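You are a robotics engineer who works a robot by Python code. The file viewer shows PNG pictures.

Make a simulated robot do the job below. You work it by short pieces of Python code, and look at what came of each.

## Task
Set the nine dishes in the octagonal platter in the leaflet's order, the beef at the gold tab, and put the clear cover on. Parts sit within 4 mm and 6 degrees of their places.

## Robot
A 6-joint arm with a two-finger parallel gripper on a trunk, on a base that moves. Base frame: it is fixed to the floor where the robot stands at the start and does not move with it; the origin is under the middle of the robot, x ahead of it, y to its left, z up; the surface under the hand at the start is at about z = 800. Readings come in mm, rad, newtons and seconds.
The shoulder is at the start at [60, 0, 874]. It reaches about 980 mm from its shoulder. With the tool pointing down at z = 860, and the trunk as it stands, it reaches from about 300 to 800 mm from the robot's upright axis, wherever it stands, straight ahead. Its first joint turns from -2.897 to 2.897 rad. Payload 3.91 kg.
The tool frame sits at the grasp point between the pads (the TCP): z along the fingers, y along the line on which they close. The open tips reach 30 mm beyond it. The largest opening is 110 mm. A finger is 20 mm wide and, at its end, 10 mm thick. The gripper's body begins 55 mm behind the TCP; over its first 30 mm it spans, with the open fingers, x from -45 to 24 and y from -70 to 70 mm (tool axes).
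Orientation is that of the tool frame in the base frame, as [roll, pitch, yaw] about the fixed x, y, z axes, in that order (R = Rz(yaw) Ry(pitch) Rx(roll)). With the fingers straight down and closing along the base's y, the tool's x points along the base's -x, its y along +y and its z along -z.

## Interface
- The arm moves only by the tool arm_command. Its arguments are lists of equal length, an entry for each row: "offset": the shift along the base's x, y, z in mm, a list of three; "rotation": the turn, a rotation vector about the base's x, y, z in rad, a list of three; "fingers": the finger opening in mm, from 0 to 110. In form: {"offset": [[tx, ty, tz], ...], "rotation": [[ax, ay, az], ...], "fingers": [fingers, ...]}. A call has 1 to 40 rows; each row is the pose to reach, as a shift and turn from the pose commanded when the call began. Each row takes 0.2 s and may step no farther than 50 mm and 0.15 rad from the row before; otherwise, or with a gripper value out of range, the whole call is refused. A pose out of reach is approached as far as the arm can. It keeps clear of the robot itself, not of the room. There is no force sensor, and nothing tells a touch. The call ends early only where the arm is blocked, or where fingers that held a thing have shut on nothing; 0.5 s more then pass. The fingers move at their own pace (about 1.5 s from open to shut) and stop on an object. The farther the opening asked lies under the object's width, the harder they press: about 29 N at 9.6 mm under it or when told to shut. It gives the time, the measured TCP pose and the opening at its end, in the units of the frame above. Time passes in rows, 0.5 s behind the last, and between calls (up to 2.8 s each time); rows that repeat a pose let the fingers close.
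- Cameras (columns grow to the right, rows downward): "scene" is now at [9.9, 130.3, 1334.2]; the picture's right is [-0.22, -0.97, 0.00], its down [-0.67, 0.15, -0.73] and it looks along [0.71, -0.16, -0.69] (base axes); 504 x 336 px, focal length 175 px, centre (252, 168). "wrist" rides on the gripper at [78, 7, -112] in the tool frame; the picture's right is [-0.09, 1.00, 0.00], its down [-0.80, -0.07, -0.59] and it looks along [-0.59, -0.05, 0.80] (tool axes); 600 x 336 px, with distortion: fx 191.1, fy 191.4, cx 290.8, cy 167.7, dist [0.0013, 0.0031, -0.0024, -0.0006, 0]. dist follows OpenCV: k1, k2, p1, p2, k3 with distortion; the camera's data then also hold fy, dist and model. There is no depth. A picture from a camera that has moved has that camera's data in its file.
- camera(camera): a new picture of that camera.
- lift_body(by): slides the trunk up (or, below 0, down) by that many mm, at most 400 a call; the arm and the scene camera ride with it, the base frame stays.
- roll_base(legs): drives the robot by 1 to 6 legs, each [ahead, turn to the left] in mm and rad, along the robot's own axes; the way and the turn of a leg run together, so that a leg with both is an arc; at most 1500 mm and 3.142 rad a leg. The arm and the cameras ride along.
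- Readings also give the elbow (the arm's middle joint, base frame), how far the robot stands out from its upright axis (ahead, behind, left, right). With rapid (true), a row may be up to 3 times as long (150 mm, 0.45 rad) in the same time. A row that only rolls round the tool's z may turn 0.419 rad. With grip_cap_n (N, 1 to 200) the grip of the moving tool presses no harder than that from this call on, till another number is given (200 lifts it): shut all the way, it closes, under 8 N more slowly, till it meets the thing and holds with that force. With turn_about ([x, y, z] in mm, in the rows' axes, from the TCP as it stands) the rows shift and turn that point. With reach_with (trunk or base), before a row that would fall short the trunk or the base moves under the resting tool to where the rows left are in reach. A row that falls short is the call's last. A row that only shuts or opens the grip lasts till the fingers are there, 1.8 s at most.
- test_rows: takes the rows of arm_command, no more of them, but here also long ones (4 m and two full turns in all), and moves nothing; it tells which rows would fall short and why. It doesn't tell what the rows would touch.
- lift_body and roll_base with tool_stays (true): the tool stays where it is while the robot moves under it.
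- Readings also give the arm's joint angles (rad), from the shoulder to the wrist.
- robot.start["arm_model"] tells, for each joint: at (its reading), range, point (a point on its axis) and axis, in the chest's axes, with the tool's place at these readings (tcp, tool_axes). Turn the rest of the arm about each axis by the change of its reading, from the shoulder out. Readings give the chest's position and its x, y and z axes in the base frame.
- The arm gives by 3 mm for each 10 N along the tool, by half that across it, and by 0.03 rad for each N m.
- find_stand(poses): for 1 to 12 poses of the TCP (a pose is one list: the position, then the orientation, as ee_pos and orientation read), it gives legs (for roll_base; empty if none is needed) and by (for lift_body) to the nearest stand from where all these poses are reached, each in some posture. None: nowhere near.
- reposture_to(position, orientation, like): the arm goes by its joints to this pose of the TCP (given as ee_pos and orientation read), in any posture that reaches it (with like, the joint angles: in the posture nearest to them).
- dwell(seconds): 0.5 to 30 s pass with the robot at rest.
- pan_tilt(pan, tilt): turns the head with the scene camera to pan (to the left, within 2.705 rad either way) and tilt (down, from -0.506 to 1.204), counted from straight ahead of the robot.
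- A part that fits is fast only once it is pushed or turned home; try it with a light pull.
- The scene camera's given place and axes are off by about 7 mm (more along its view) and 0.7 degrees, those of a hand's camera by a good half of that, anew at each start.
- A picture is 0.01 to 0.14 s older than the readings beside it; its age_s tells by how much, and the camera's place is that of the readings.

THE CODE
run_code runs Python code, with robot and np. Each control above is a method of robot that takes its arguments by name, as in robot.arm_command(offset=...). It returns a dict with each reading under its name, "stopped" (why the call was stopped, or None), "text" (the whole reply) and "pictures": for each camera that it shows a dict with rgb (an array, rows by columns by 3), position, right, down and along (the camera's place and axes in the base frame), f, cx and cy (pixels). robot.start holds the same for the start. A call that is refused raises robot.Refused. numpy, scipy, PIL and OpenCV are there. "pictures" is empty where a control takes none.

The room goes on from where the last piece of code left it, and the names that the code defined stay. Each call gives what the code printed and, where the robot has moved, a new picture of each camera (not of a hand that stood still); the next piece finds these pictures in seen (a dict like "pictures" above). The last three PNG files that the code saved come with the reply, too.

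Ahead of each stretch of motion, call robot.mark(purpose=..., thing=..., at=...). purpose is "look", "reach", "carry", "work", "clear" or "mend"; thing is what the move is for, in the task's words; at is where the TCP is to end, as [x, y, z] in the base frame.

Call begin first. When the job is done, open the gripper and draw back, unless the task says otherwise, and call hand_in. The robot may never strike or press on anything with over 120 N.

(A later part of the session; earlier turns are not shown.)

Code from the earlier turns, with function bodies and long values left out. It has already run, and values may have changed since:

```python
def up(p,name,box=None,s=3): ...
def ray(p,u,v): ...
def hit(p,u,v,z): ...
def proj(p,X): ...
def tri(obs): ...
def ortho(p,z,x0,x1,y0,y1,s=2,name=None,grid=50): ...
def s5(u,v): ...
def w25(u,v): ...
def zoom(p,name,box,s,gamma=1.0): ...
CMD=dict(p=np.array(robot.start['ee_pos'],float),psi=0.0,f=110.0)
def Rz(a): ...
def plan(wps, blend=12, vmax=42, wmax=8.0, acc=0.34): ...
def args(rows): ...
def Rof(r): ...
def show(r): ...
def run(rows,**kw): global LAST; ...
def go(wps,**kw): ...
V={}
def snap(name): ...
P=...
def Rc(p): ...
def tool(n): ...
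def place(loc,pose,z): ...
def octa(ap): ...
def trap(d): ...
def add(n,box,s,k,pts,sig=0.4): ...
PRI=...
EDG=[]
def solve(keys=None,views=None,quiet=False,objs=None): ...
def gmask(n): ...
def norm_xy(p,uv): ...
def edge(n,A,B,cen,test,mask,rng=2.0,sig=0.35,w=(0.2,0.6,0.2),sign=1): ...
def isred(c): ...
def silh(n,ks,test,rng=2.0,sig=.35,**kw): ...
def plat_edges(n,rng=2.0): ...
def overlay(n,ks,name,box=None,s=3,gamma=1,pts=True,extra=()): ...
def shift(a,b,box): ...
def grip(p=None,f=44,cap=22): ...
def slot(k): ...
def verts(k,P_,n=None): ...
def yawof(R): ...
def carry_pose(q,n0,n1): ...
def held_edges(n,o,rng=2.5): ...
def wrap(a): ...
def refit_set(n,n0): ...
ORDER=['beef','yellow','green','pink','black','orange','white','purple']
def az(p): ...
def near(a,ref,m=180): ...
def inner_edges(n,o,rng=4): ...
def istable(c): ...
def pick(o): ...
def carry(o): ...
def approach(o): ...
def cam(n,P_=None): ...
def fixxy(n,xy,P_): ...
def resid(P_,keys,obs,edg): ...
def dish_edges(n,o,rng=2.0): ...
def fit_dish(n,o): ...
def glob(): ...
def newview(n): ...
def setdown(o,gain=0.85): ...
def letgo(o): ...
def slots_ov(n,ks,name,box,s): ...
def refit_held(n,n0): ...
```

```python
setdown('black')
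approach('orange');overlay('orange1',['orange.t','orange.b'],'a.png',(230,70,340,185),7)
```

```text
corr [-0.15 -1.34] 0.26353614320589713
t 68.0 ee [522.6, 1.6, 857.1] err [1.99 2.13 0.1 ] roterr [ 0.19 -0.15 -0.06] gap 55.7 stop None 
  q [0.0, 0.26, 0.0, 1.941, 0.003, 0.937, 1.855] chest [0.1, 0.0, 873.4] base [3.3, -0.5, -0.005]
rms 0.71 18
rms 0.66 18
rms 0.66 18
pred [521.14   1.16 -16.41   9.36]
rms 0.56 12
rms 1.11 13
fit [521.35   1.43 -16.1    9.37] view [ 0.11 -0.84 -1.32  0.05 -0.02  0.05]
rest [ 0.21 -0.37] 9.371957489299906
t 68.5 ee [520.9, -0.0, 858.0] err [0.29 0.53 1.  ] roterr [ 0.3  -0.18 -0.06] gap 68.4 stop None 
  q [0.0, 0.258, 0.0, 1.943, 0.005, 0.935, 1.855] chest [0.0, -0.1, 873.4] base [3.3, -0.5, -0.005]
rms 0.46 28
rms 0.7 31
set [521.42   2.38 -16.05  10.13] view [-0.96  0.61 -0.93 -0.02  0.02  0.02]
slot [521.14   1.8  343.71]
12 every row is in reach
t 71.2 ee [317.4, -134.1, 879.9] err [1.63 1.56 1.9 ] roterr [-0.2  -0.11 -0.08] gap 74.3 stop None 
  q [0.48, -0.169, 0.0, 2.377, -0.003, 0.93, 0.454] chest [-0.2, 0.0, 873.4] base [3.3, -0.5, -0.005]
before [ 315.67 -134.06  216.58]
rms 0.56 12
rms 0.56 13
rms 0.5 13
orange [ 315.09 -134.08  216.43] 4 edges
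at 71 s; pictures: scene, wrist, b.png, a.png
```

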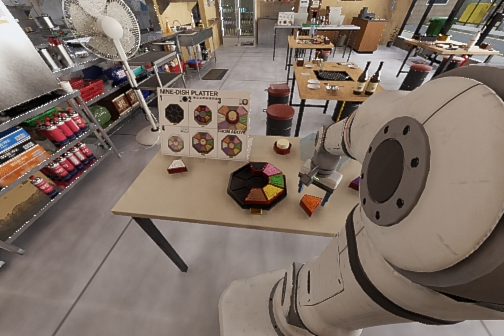

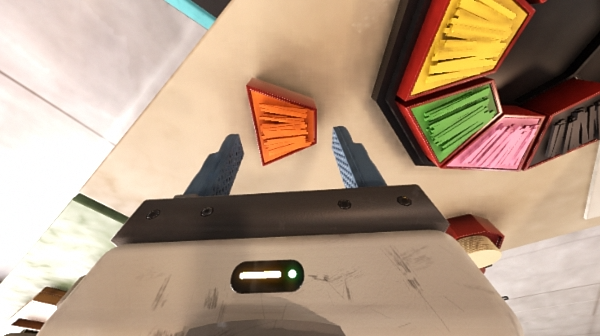

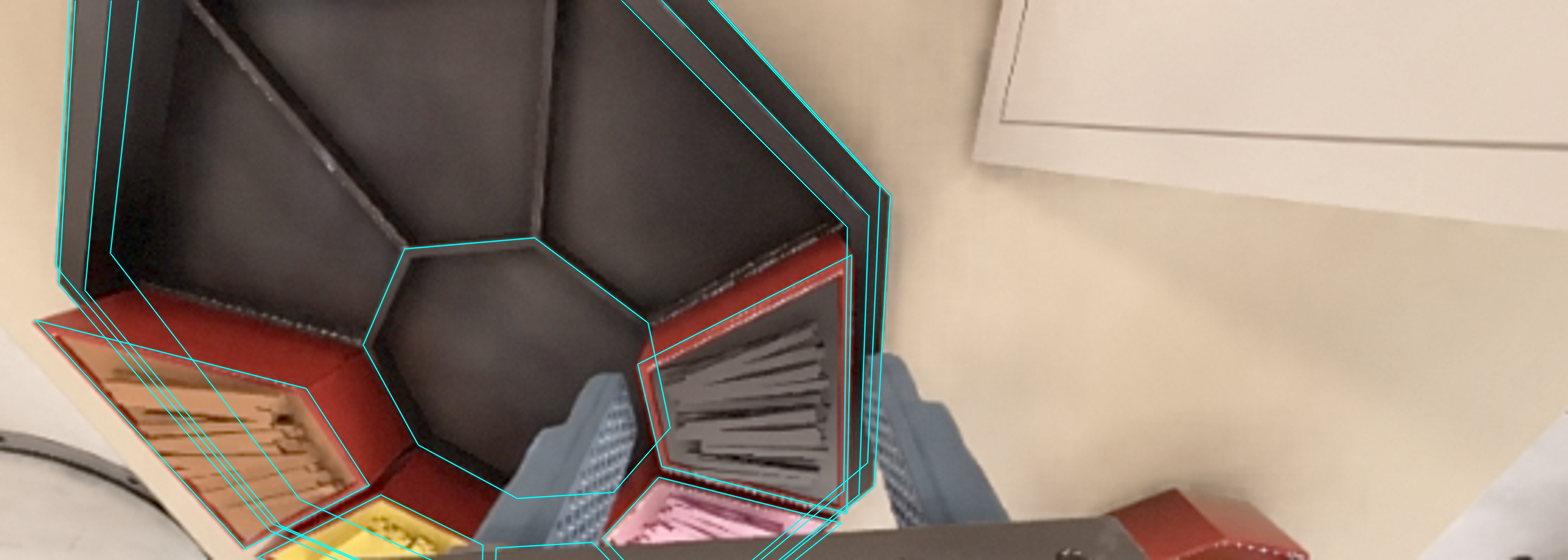

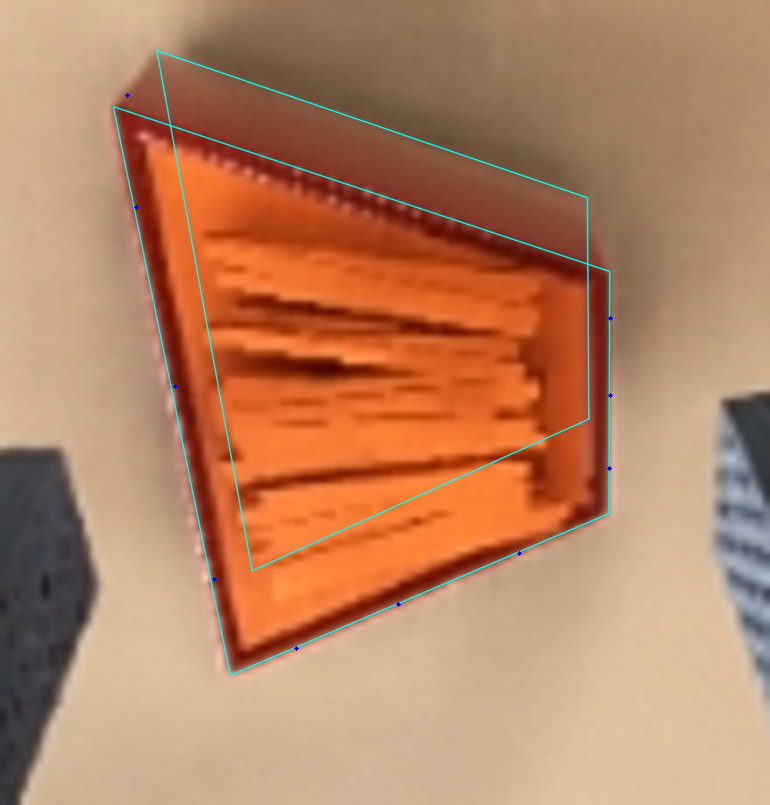

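```python
slots_ov('orange1',range(5),'c.png',(360,0,600,190),5)
pick('orange');overlay('orange3',['h_orange3.t','h_orange3.b'],'b.png',(210,55,370,205),5)
carry('orange')
```

```text
corr [-1.11  1.38] -0.04966139882276366 off [0.44 0.21 1.59]
t 73.6 ee [315.9, -132.2, 850.7] err [1.24 2.09 1.2 ] roterr [-0.27 -0.02 -0.03] gap 55.2 stop None 
  q [0.476, -0.126, 0.0, 2.429, -0.003, 0.836, 0.459] chest [-0.2, -0.1, 873.4] base [3.3, -0.5, -0.005]
rms 0.3 12
rms 0.23 11
rms 0.27 12
h_orange3 [ 316.17 -133.32  216.94    0.07] 3 edges
in hand [-0.58  0.81 29.19] 0.3715333277226591
28 every row is in reach
t 79.5 ee [517.3, 55.7, 877.6] err [1.13 0.17 1.1 ] roterr [-0.09  0.05  0.1 ] gap 55.6 stop None 
  q [-0.122, 0.236, 0.0, 1.916, -0.003, 0.99, -1.941] chest [0.0, -0.1, 873.4] base [3.3, -0.5, -0.005]
rms 0.68 12
rms 0.69 12
rms 0.69 12
pred [515.79  56.74  28.73  24.77]
rms 2.47 13
rms 2.41 13
fit [516.93  56.28  28.89  24.73] view [ 0.5  -1.67 -0.33  0.05  0.03  0.01]
slot [515.09  57.42 388.71] off [0.46 2.72 0.54]
at 80 s; pictures: scene, wrist, c.png, b.png, a.png
```

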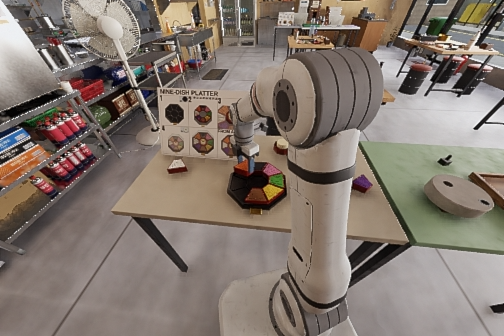

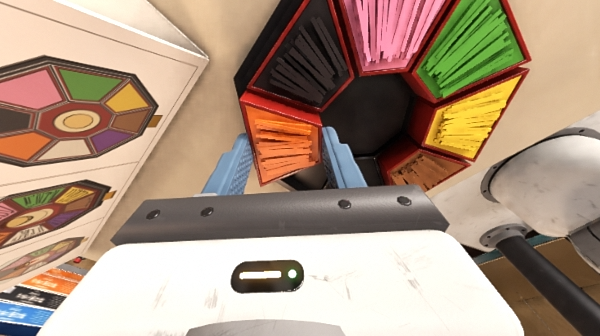

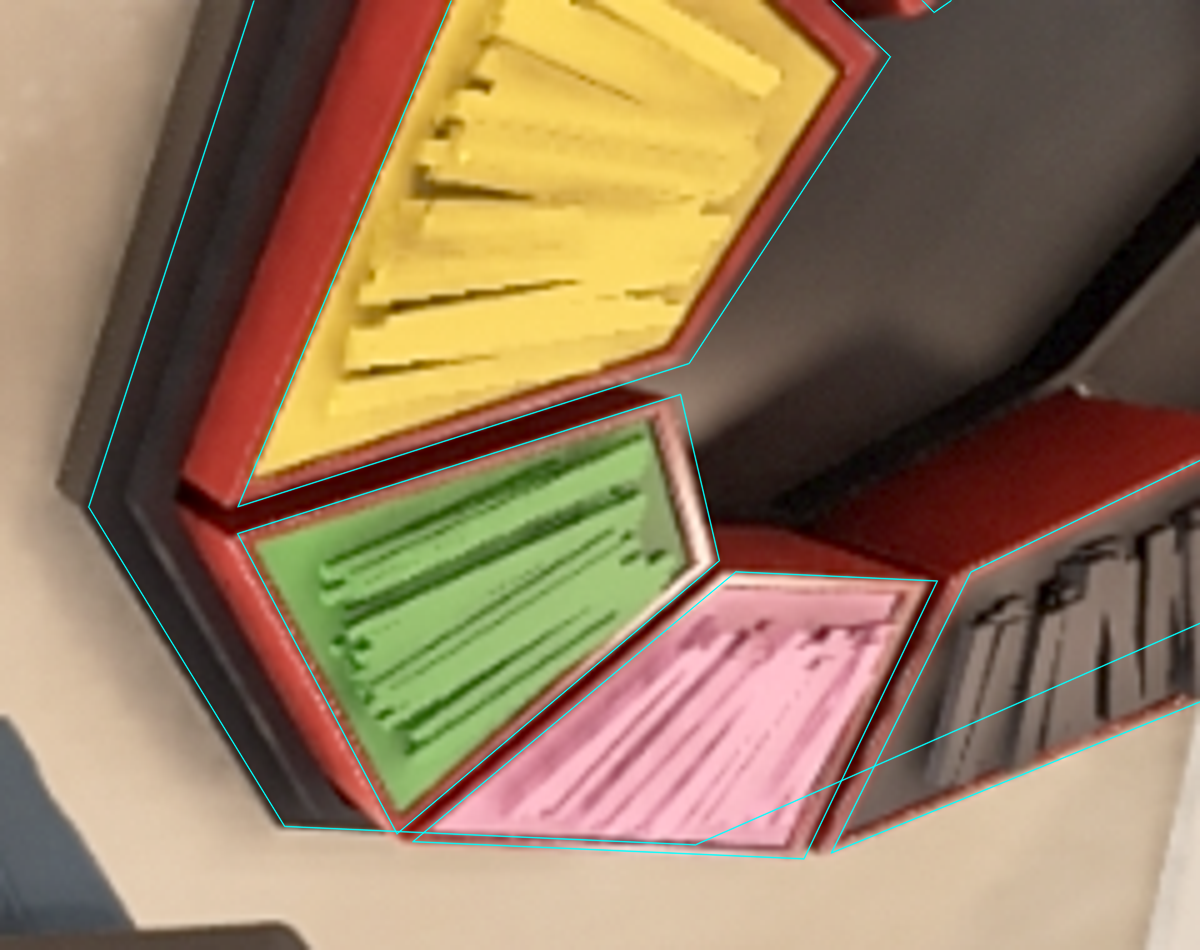

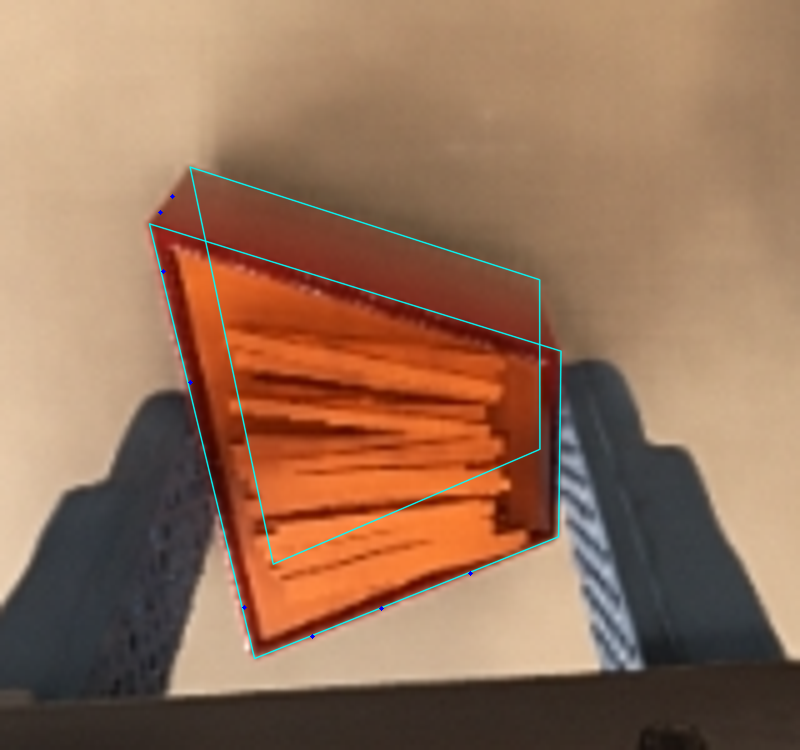

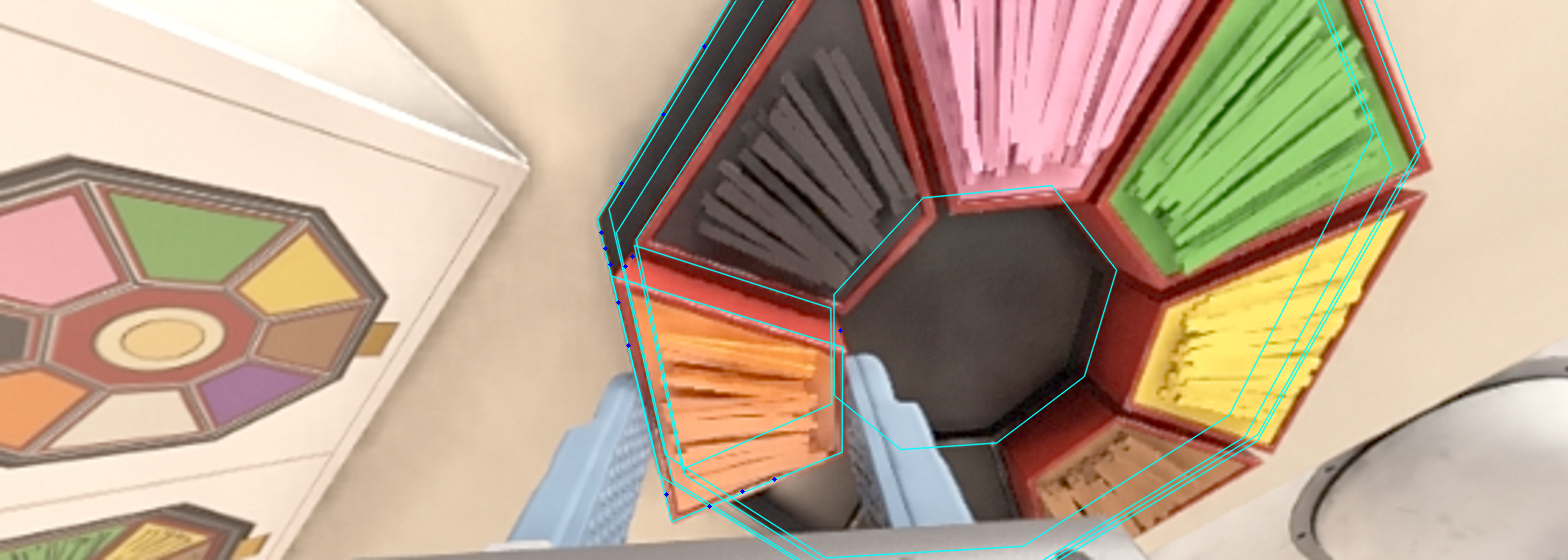

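```python
def set_edges(n,j,rng=2.5):
    o='h_S%d'%j;ks=[o+'.t',o+'.b']
    if o not in P: P[o]=np.r_[slot(j),8.3];PRI[o]=(P[o].copy(),np.array([3,3,3,3.]))
    red=lambda i:i[0]>1.4*i[1] and i[0]>1.35*i[2] and i[0]>55
    silh(n,ks,lambda i,out:red(i) and istable(out) and i[1]<0.55*out[1],rng);keep=[e for e in EDG if e[0]==n and e[1][0] in ks]
    silh(n,ks,lambda i,out:red(i) and out[0]<0.65*i[0] and out.max()<90,rng,w=(1,0,0),sign=-1);EDG.extend(keep)
    EDG[:]=[e for e in EDG if not(e[0]==n and o+'.b' in(e[1][0],e[2][0]))]
SV={'beef7':1,'yellow4':1,'yellow7':2,'green4':2,'green7':3,'pink4':3,'pink7':4,'black4':3,'black7':5,'orange1':5,'orange4':5}
def fit_set(quiet=False):
    m=max(SV.values());S=['h_S%d'%j for j in range(m)]
    for rng in(3,2):
        for n,c in SV.items():
            plat_edges(n,rng)
            for j in range(c): set_edges(n,j,rng)
        solve(S+['v_'+n for n in SV],list(SV),quiet or rng==3,objs=S+['plat'])
    for j in range(m):
        s=slot(j);q=P[S[j]];print(ORDER[j],'radial,tang',Rz(-s[2])[:2,:2]@(q[:2]-s[:2]),'ang %.2f z %.2f'%(wrap(q[2]-s[2]),q[3]))
for n in SV: PRI['v_'+n]=(np.zeros(6),np.array([.8,.8,.8,.1,.1,.1]))
fit_set()
for n in SV: print(n,P['v_'+n])
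def refit_held(n,n0):
    o='h_'+n;P[o]=carry_pose(P['h_'+n0],n0,n);k=ORDER.index(n[:-1]);S=['h_S%d'%j for j in range(k)]
    for rng in(3,2.5,2):
        plat_edges(n,rng)
        for j in range(k): set_edges(n,j,rng)
        solve(['v_'+n],[n],True,objs=['plat']+S)
    # carry the dish rigidly with the corrected camera
    c0,c1=cam(n0),cam(n);A0=np.stack([c0['right'],c0['down'],c0['along']],1);A1=np.stack([c1['right'],c1['down'],c1['along']],1);D=A1@A0.T
    q=P['h_'+n0];Y=c1['position']+D@(np.r_[q[:2],P['zt'][0]+q[3]+20]-c0['position'])
    P[o]=np.r_[Y[:2],q[2]+np.degrees(np.arctan2(D[1,0],D[0,0])),Y[2]-P['zt'][0]-20]
    PRI[o]=(P[o].copy(),np.array([.3,.3,.2,.08]));print('pred',P[o])
    for it in range(2):
        held_edges(n,o,1.5);EDG[:]=[e for e in EDG if not(e[0]==n and o+'.b'==e[1][0]==e[2][0])]
        solve([o],[n],True,objs=[o])
    print('fit',P[o],'view',P['v_'+n])
refit_held('orange4','orange3');print(slot(5))
overlay('orange4',['plat.ft','plat.ri','h_orange4.t']+['h_S%d.t'%j for j in range(5)],'a.png',(220,0,540,200),5,.7)
print(shift(V['orange3'],V['orange4'],(258,112,312,160)))
```

```text
rms 1.96 474
rms 1.25 475
h_S0 [379.71  42.17 163.85   8.73] +- [0.06 0.07 0.09 0.08]
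h_S1 [385.82 -12.53 208.66   8.94] +- [0.06 0.07 0.1  0.1 ]
h_S2 [430.42 -47.82 254.35   9.2 ] +- [0.08 0.06 0.1  0.12]
h_S3 [485.18 -41.64 299.3    8.94] +- [0.11 0.09 0.16 0.15]
h_S4 [520.97   0.98 343.72   9.38] +- [0.09 0.14 0.15 0.18]
beef radial,tang [0.88 0.92] ang 0.14 z 8.73
yellow radial,tang [ 0.78 -0.75] ang -0.05 z 8.94
green radial,tang [-0.02 -0.07] ang 0.64 z 9.20
pink radial,tang [-0.59 -0.72] ang 0.59 z 8.94
black radial,tang [ 0.07 -0.84] ang 0.01 z 9.38
beef7 [-0.19  0.11  0.34 -0.01  0.03  0.01]
yellow4 [-0.01  0.1   0.58  0.14  0.26  0.01]
yellow7 [-0.01  0.86  0.35  0.16  0.25  0.05]
green4 [-0.56  0.2  -0.91 -0.01  0.17 -0.  ]
green7 [ 0.02  0.38 -0.48  0.05  0.13  0.06]
pink4 [ 0.08 -0.91 -0.91  0.07  0.05 -0.03]
pink7 [ 0.34  0.14 -0.03  0.1   0.   -0.03]
black4 [ 0.31 -0.63 -0.87 -0.28  0.05 -0.05]
black7 [-0.97  0.16 -1.3  -0.26  0.03 -0.03]
orange1 [-0.12 -0.31 -1.09  0.    0.04  0.3 ]
orange4 [ 0.5  -0.19 -2.08  0.28  0.27  0.05]
rms 1.61 48
rms 1.03 47
rms 1.08 47
pred [515.3   55.98 388.87  26.76]
rms 1.53 11
rms 2.53 12
fit [516.45  55.93 388.99  26.69] view [ 0.55 -0.14 -2.13  0.27  0.25  0.02]
[515.09  57.42 388.71]
[ 0.48 -0.43]
at 80 s; pictures: a.png
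```

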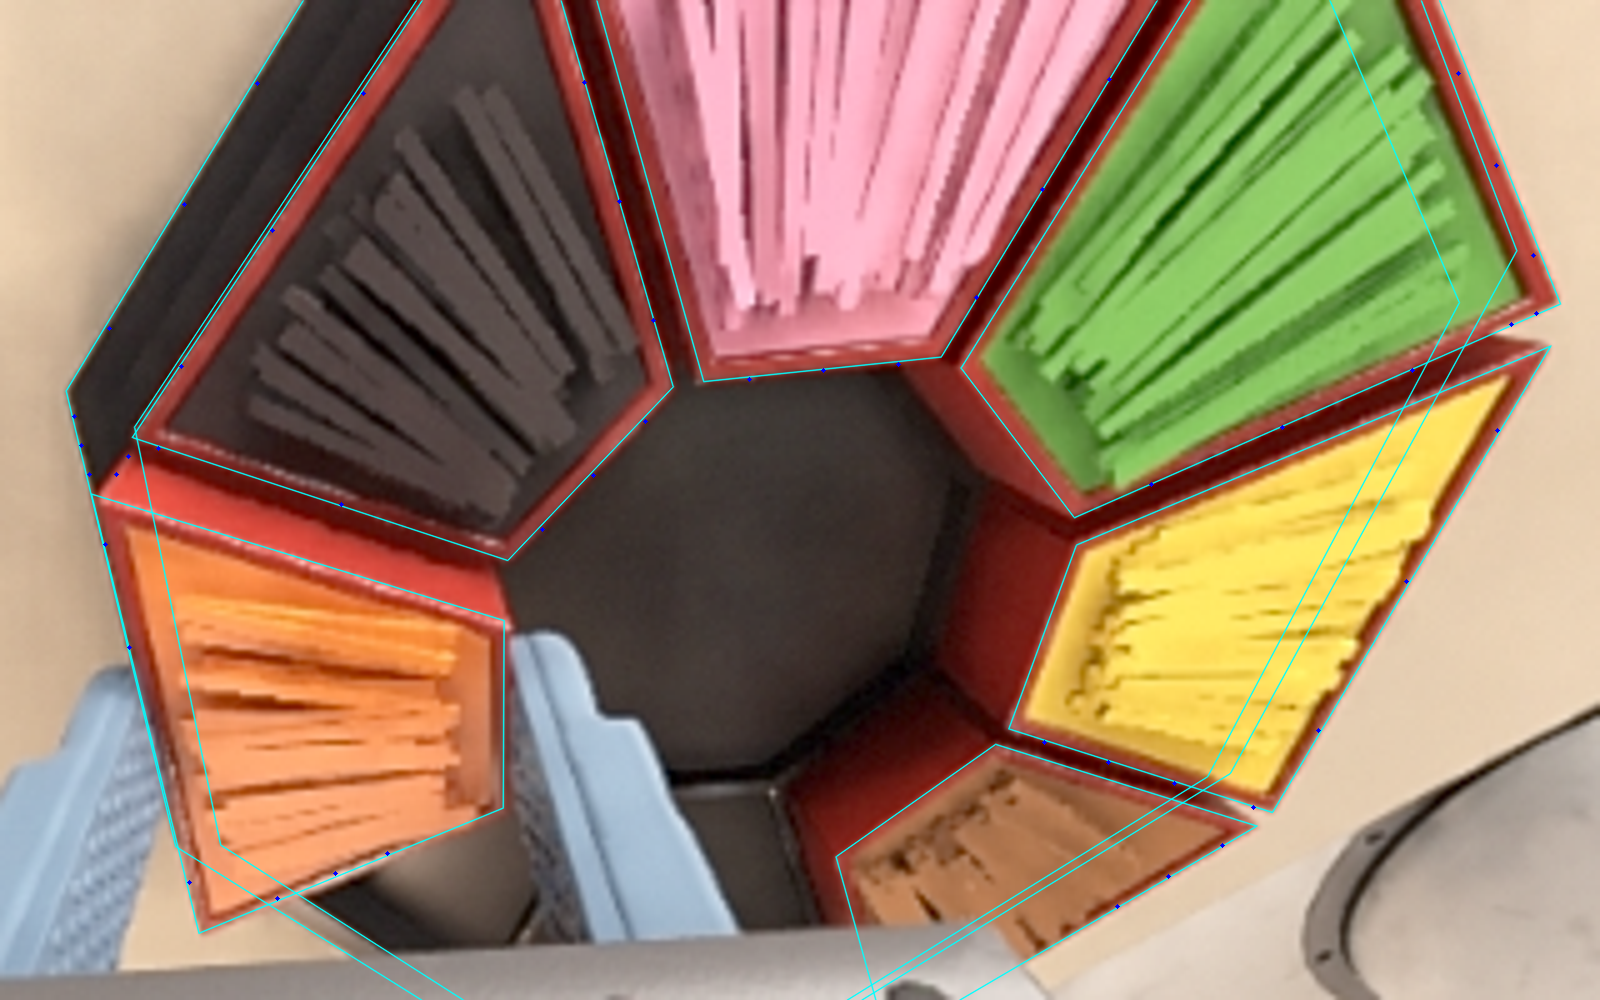

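```python
def refit_held(n,n0):
    o='h_'+n;k=ORDER.index(n[:-1]) if n[:-1] in ORDER else 8;S=['h_S%d'%j for j in range(k)]
    for rng in(3,2.5,2):
        plat_edges(n,rng)
        for j in range(k): set_edges(n,j,rng)
        solve(['v_'+n],[n],True,objs=['plat']+S)
    c0,c1=cam(n0),cam(n);A0=np.stack([c0['right'],c0['down'],c0['along']],1);A1=np.stack([c1['right'],c1['down'],c1['along']],1);D=A1@A0.T
    sh=shift(V[n0],V[n],(258,112,312,160));print('in-hand shift px',sh);assert np.abs(sh).max()<2
    q=P['h_'+n0];Y=c1['position']+D@(np.r_[q[:2],P['zt'][0]+q[3]+20]-c0['position'])+tool(n)[1]@np.array([-sh[1]*.6,sh[0]*.75,0])
    P[o]=np.r_[Y[:2],q[2]+np.degrees(np.arctan2(D[1,0],D[0,0])),Y[2]-P['zt'][0]-20]
    print('held',P[o],'view',P['v_'+n])
def letgo(o):
    k=ORDER.index(o);s=slot(k)
    robot.mark(purpose='clear',thing=o+' dish',at=CMD['p'].tolist())
    run(np.array([np.r_[CMD['p'],CMD['psi'],68]]))
    n=o+'7';newview(n);SV[n]=k+1;fit_set(True)
    slots_ov(n,range(k+1),'b.png',(20,0,580,200),2.8)
    q=P['h_S%d'%k];assert q[3]<10.6 and np.linalg.norm(q[:2]-s[:2])<2.2
refit_held('orange4','orange3')
setdown('orange')
approach('white');overlay('white1',['white.t','white.b'],'a.png',(230,70,340,185),7)
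```

```text
rms 1.59 48
rms 1.03 48
rms 1.58 48
in-hand shift px [ 0.48 -0.43]
held [515.03  55.69 388.92  26.93] view [ 0.64  0.1  -2.18  0.29  0.24 -0.06]
corr [0.06 1.73] -0.21406021251289076
t 80.7 ee [516.1, 58.4, 859.4] err [-0.12  1.41  2.4 ] roterr [-0.06 -0.01  0.28] gap 55.6 stop None 
  q [-0.127, 0.258, 0.0, 1.941, -0.002, 0.942, -1.939] chest [-0.2, -0.2, 873.5] base [3.3, -0.5, -0.005]
rms 0.97 39
rms 1.11 49
rms 1.1 49
in-hand shift px [-0.27  0.13]
held [515.16  57.44 388.76   8.22] view [ 0.45  0.5  -1.35  0.26  0.26  0.11]
rest [0.07 0.03] 8.215068785424478
t 81.5 ee [516.4, 59.0, 858.5] err [0.18 2.01 1.5 ] roterr [ 0.07 -0.13  0.17] gap 68.2 stop None 
  q [-0.126, 0.258, 0.0, 1.943, 0.0, 0.939, -1.939] chest [-0.1, -0.1, 873.4] base [3.3, -0.5, -0.005]
rms 1.89 541
rms 1.26 538
beef radial,tang [0.87 0.9 ] ang 0.12 z 8.75
yellow radial,tang [ 0.74 -0.78] ang -0.04 z 8.93
green radial,tang [-0.08 -0.01] ang 0.69 z 9.07
pink radial,tang [-0.51 -0.62] ang 0.52 z 8.93
black radial,tang [ 0.09 -0.75] ang -0.07 z 9.73
orange radial,tang [ 0.37 -0.94] ang 0.22 z 9.73
13 every row is in reach
t 84.4 ee [625.5, 338.2, 880.1] err [-1.24  2.46  2.1 ] roterr [-0.11 -0.03  0.05] gap 74.2 stop None 
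  q [-0.539, 0.721, 0.0, 1.124, -0.003, 1.299, -1.028] chest [-0.1, 0.0, 873.4] base [3.3, -0.5, -0.005]
before [626.64 337.34 179.77]
rms 0.31 12
rms 0.3 12
rms 0.31 12
white [628.   338.05 179.34] 3 edges
at 84 s; pictures: scene, wrist, b.png, a.png
```

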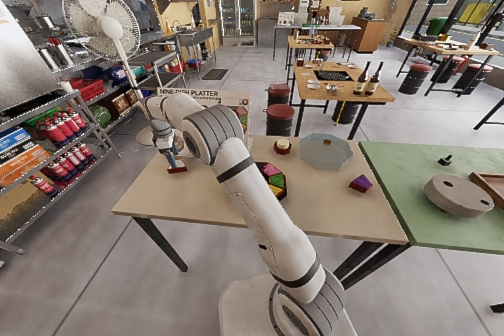

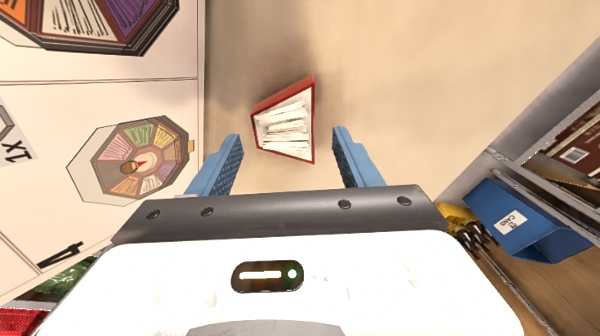

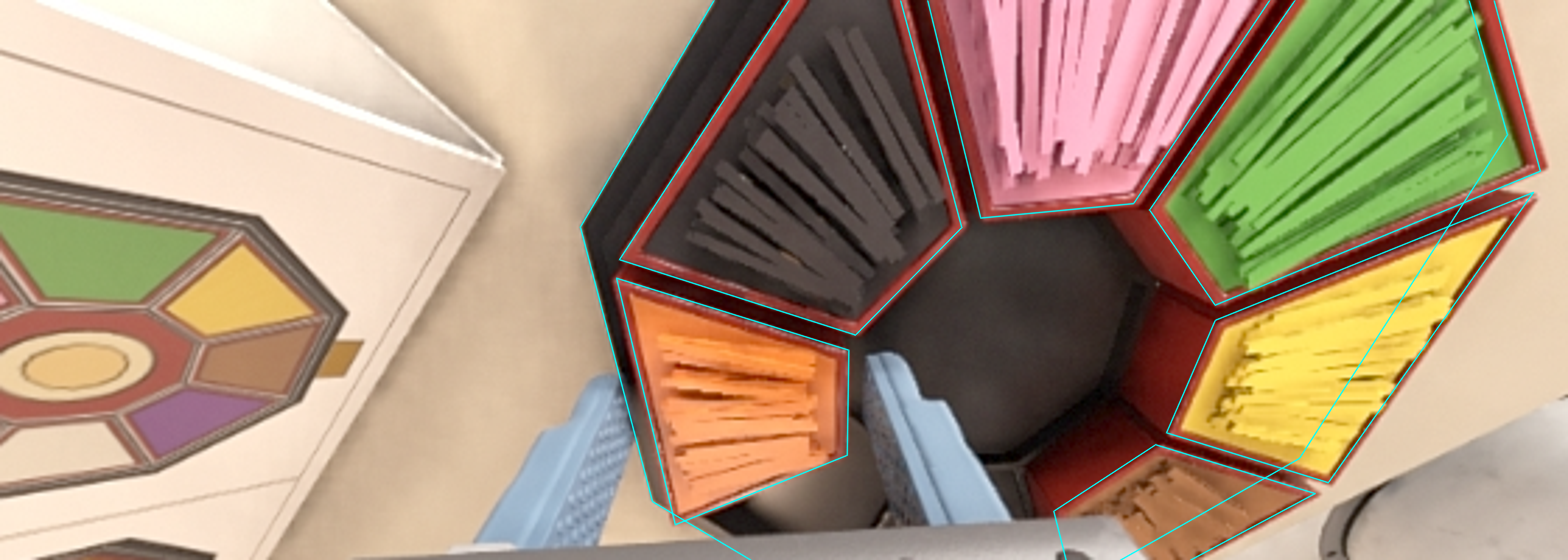

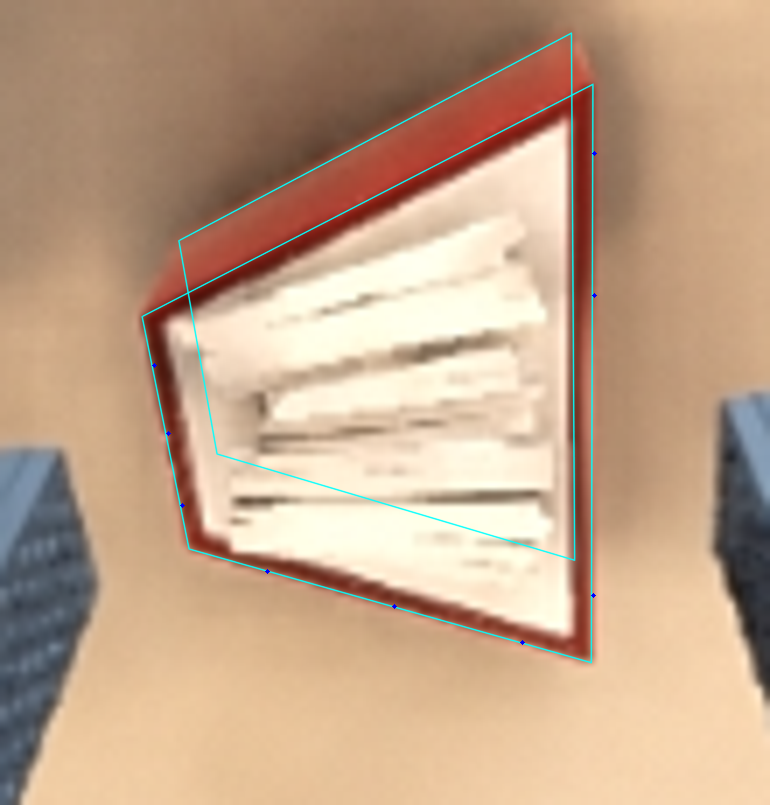

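```python
pick('white');overlay('white3',['h_white3.t','h_white3.b'],'b.png',(210,55,370,205),5)
carry('white')
```

```text
corr [ 2.24 -0.38] -0.5114686461704707 off [-0.97  2.69  2.36]
t 86.7 ee [627.9, 337.3, 850.0] err [-1.08  1.94  0.5 ] roterr [-0.34  0.1  -0.13] gap 55.0 stop None 
  q [-0.538, 0.749, 0.0, 1.157, -0.003, 1.239, -1.018] chest [-0.1, 0.0, 873.4] base [3.3, -0.5, -0.005]
rms 0.23 10
rms 0.22 10
rms 0.22 10
h_white3 [627.87 338.46 179.14   0.  ] 2 edges
in hand [-0.43  0.75 27.71] 0.07148315113488479
20 every row is in reach
t 91.1 ee [471.5, 92.2, 876.1] err [ 0.47  2.   -0.4 ] roterr [-0.05 -0.05 -0.31] gap 55.0 stop None 
  q [-0.222, 0.147, 0.0, 2.037, 0.0, 0.956, 0.508] chest [-0.1, 0.0, 873.4] base [3.3, -0.5, -0.005]
rms 1.27 37
rms 1.27 36
rms 1.29 36
in-hand shift px [-0.86  0.48]
held [470.33  92.35  73.85  27.33] view [ 0.25 -0.1  -0.54 -0.07 -0.04 -0.32]
slot [471.48  92.47 433.71] off [-1.21  2.17  0.48]
at 91 s; pictures: scene, wrist, b.png, a.png
```

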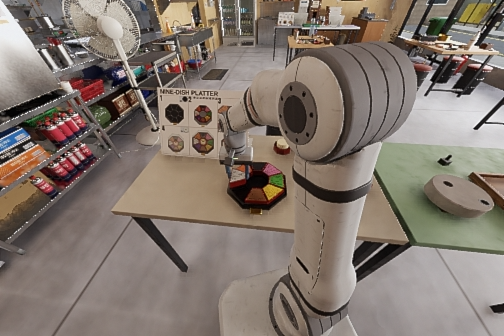

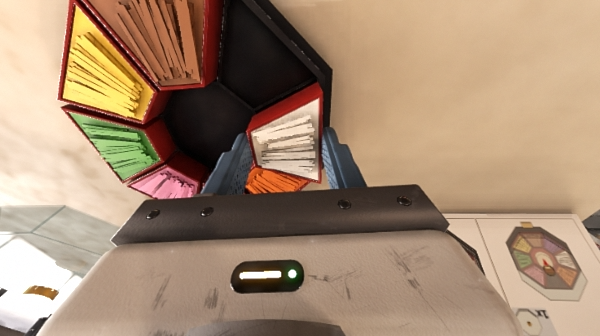

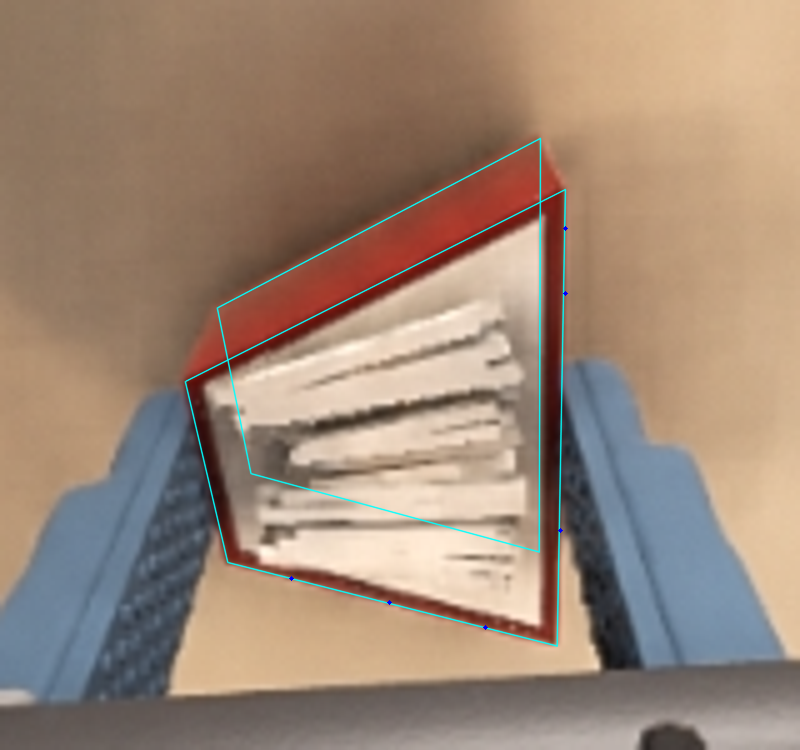

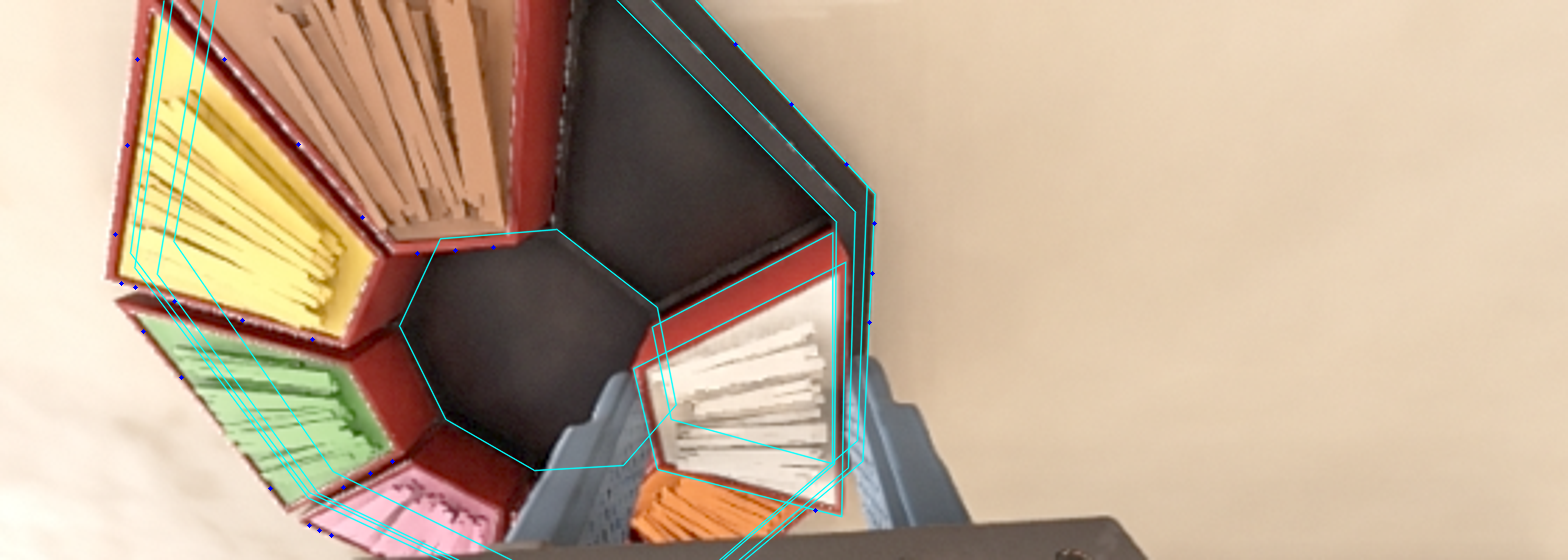

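```python
setdown('white')
approach('purple');overlay('purple1',['purple.t','purple.b'],'a.png',(230,70,340,185),7)
```

```text
corr [1.15 0.12] -0.1377960821595252
t 92.5 ee [472.2, 92.6, 858.1] err [0.19 2.3  1.1 ] roterr [-0.05 -0.05 -0.08] gap 55.0 stop None 
  q [-0.218, 0.175, 0.0, 2.058, 0.0, 0.908, 0.503] chest [0.0, 0.0, 873.4] base [3.3, -0.5, -0.005]
rms 1.76 38
rms 1.38 36
rms 1.3 36
in-hand shift px [-0.13  0.05]
held [471.41  91.32  73.65   8.84] view [ 0.81 -0.56 -0.73 -0.02 -0.26 -0.04]
rest [-0.07 -1.15] 8.839913975970603
t 93.2 ee [471.0, 91.6, 858.1] err [-1.01  1.3   1.1 ] roterr [ 0.02 -0.06 -0.08] gap 68.3 stop None 
  q [-0.22, 0.173, 0.0, 2.061, 0.0, 0.906, 0.504] chest [-0.1, -0.1, 873.4] base [3.3, -0.5, -0.005]
rms 1.8 594
rms 1.26 589
beef radial,tang [0.86 0.94] ang 0.13 z 8.78
yellow radial,tang [ 0.73 -0.77] ang -0.10 z 8.92
green radial,tang [-0.09  0.01] ang 0.67 z 9.01
pink radial,tang [-0.49 -0.6 ] ang 0.55 z 8.93
black radial,tang [ 0.1  -0.75] ang -0.07 z 9.72
orange radial,tang [ 0.48 -1.  ] ang -0.16 z 9.97
white radial,tang [-0.6   2.06] ang -0.09 z 11.16
Traceback (most recent call last):
  File "code35", line 2, in <module>
    setdown('white')
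    ~~~~~~~^^^^^^^^^
  File "code24", line 13, in setdown
    letgo(o)
    ~~~~~^^^
  File "code33", line 19, in letgo
    q=P['h_S%d'%k];assert q[3]<10.6 and np.linalg.norm(q[:2]-s[:2])<2.2
                          ^^^^^^^^^^^^^^^^^^^^^^^^^^^^^^^^^^^^^^^^^^^^^
AssertionError
at 93 s; pictures: scene, wrist, b.png
```

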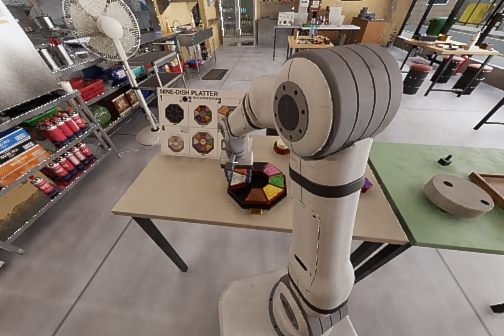

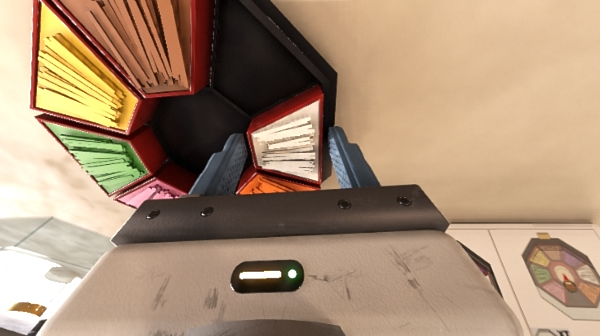

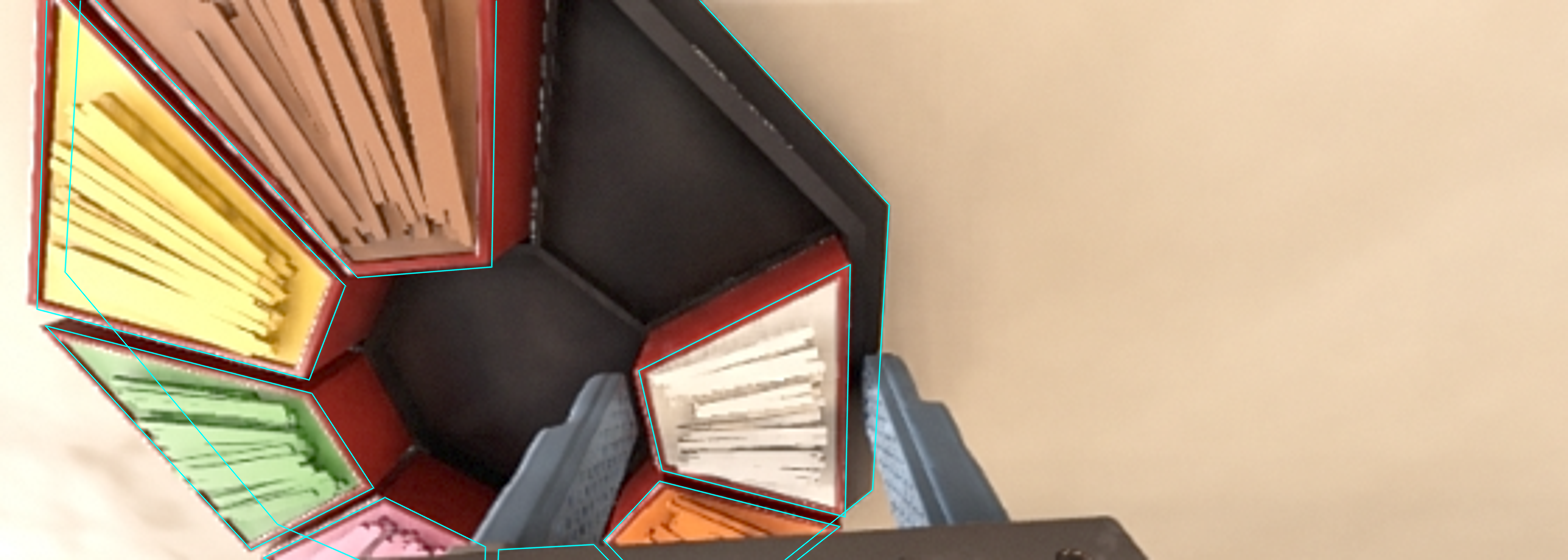

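```python
sh=shift(V['white6'],V['white7'],(258,112,312,160));print(sh,shift(V['white6'],V['white7'],(100,0,190,90)))
assert np.abs(sh).max()<1.5
approach('purple');overlay('purple1',['purple.t','purple.b'],'a.png',(230,70,340,185),7)
```

```text
[1.09 1.03] [0.38 1.79]
17 every row is in reach
t 97.1 ee [351.8, -372.7, 877.8] err [ 1.21  1.67 -0.2 ] roterr [ 0.07 -0.19  0.09] gap 74.5 stop None 
  q [0.908, 0.265, 0.0, 1.873, 0.003, 1.002, 0.311] chest [-0.2, -0.1, 873.4] base [3.3, -0.5, -0.005]
before [ 350.49 -372.77   20.09]
rms 0.72 12
rms 0.71 12
rms 0.75 12
purple [ 348.94 -372.25   20.22] 3 edges
at 97 s; pictures: scene, wrist, a.png
```

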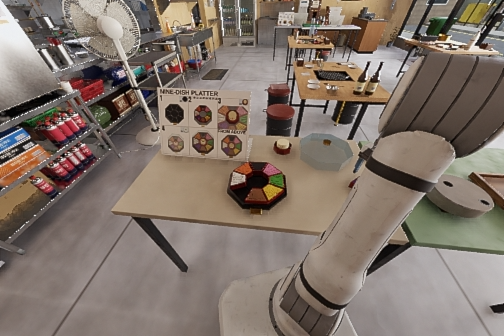

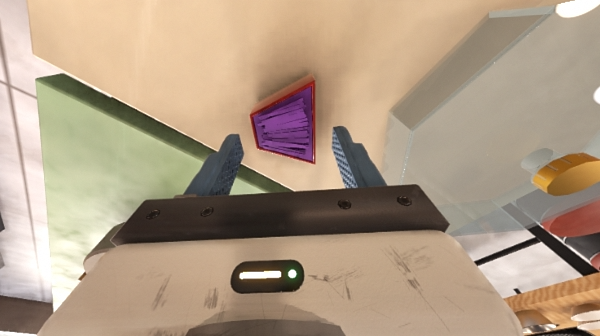

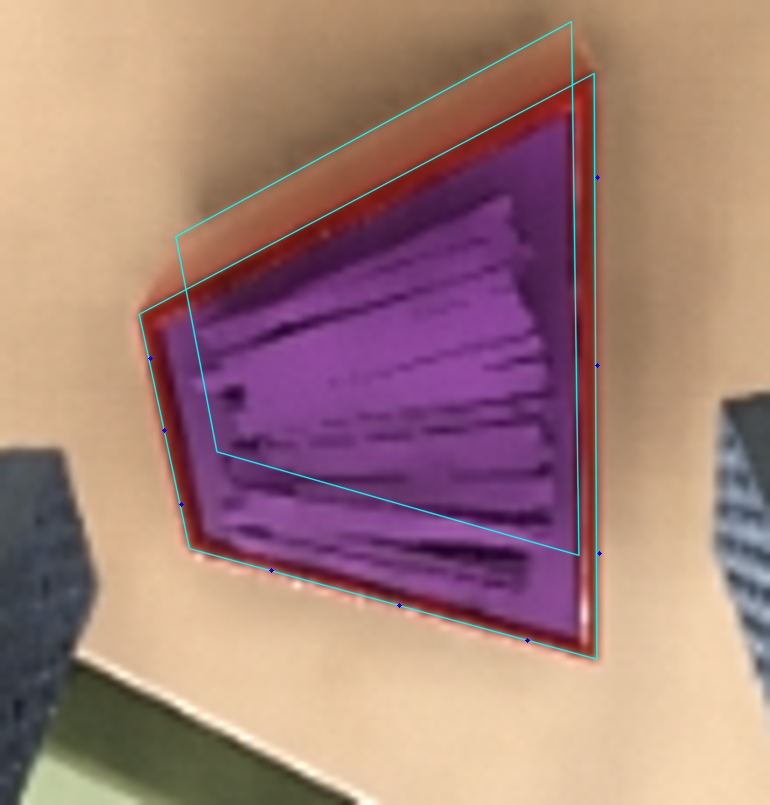

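```python
add('purple1',(230,70),7,'purple.t',[(139,316),(191,553),(599,665),(596,78)],.3);solve(['purple'],['purple1'],objs=['purple'])
pick('purple');overlay('purple3',['h_purple3.t','h_purple3.b'],'b.png',(230,70,340,195),8);zoom(V['purple3'],'c.png',(230,70,340,195),8)
carry('purple')
```

```text
rms 0.96 20
purple [ 349.08 -372.47   20.26] +- [0.09 0.12 0.17]
corr [-1.95  0.42] 0.057470270957111325 off [0.44 1.48 0.72]
t 99.4 ee [348.7, -372.7, 851.0] err [0.06 1.25 1.5 ] roterr [-0.06 -0.18  0.03] gap 55.1 stop None 
  q [0.913, 0.291, 0.0, 1.916, 0.002, 0.93, 0.304] chest [-0.2, -0.1, 873.4] base [3.3, -0.5, -0.005]
rms 0.45 10
rms 0.34 10
rms 0.35 10
h_purple3 [ 348.14 -370.95   20.07   -0.  ] 2 edges
in hand [ 0.65  0.51 28.36] -0.09291332074937486
19 every row is in reach
t 103.6 ee [416.7, 86.9, 877.1] err [-0.03  2.29  0.6 ] roterr [-0.14  0.32 -0.11] gap 55.1 stop None 
  q [-0.239, 0.028, 0.0, 2.183, -0.002, 0.935, -0.257] chest [-0.1, -0.1, 873.4] base [3.3, -0.5, -0.005]
rms 1.44 46
rms 1.53 45
rms 1.39 44
in-hand shift px [ 0.29 -0.17]
held [414.56  86.46 118.43  26.6 ] view [-1.   -1.   -0.34 -0.16 -0.07 -0.06]
slot [415.86  86.42 478.71] off [-1.02  2.98  0.99]
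at 104 s; pictures: scene, wrist, b.png, c.png, a.png
```

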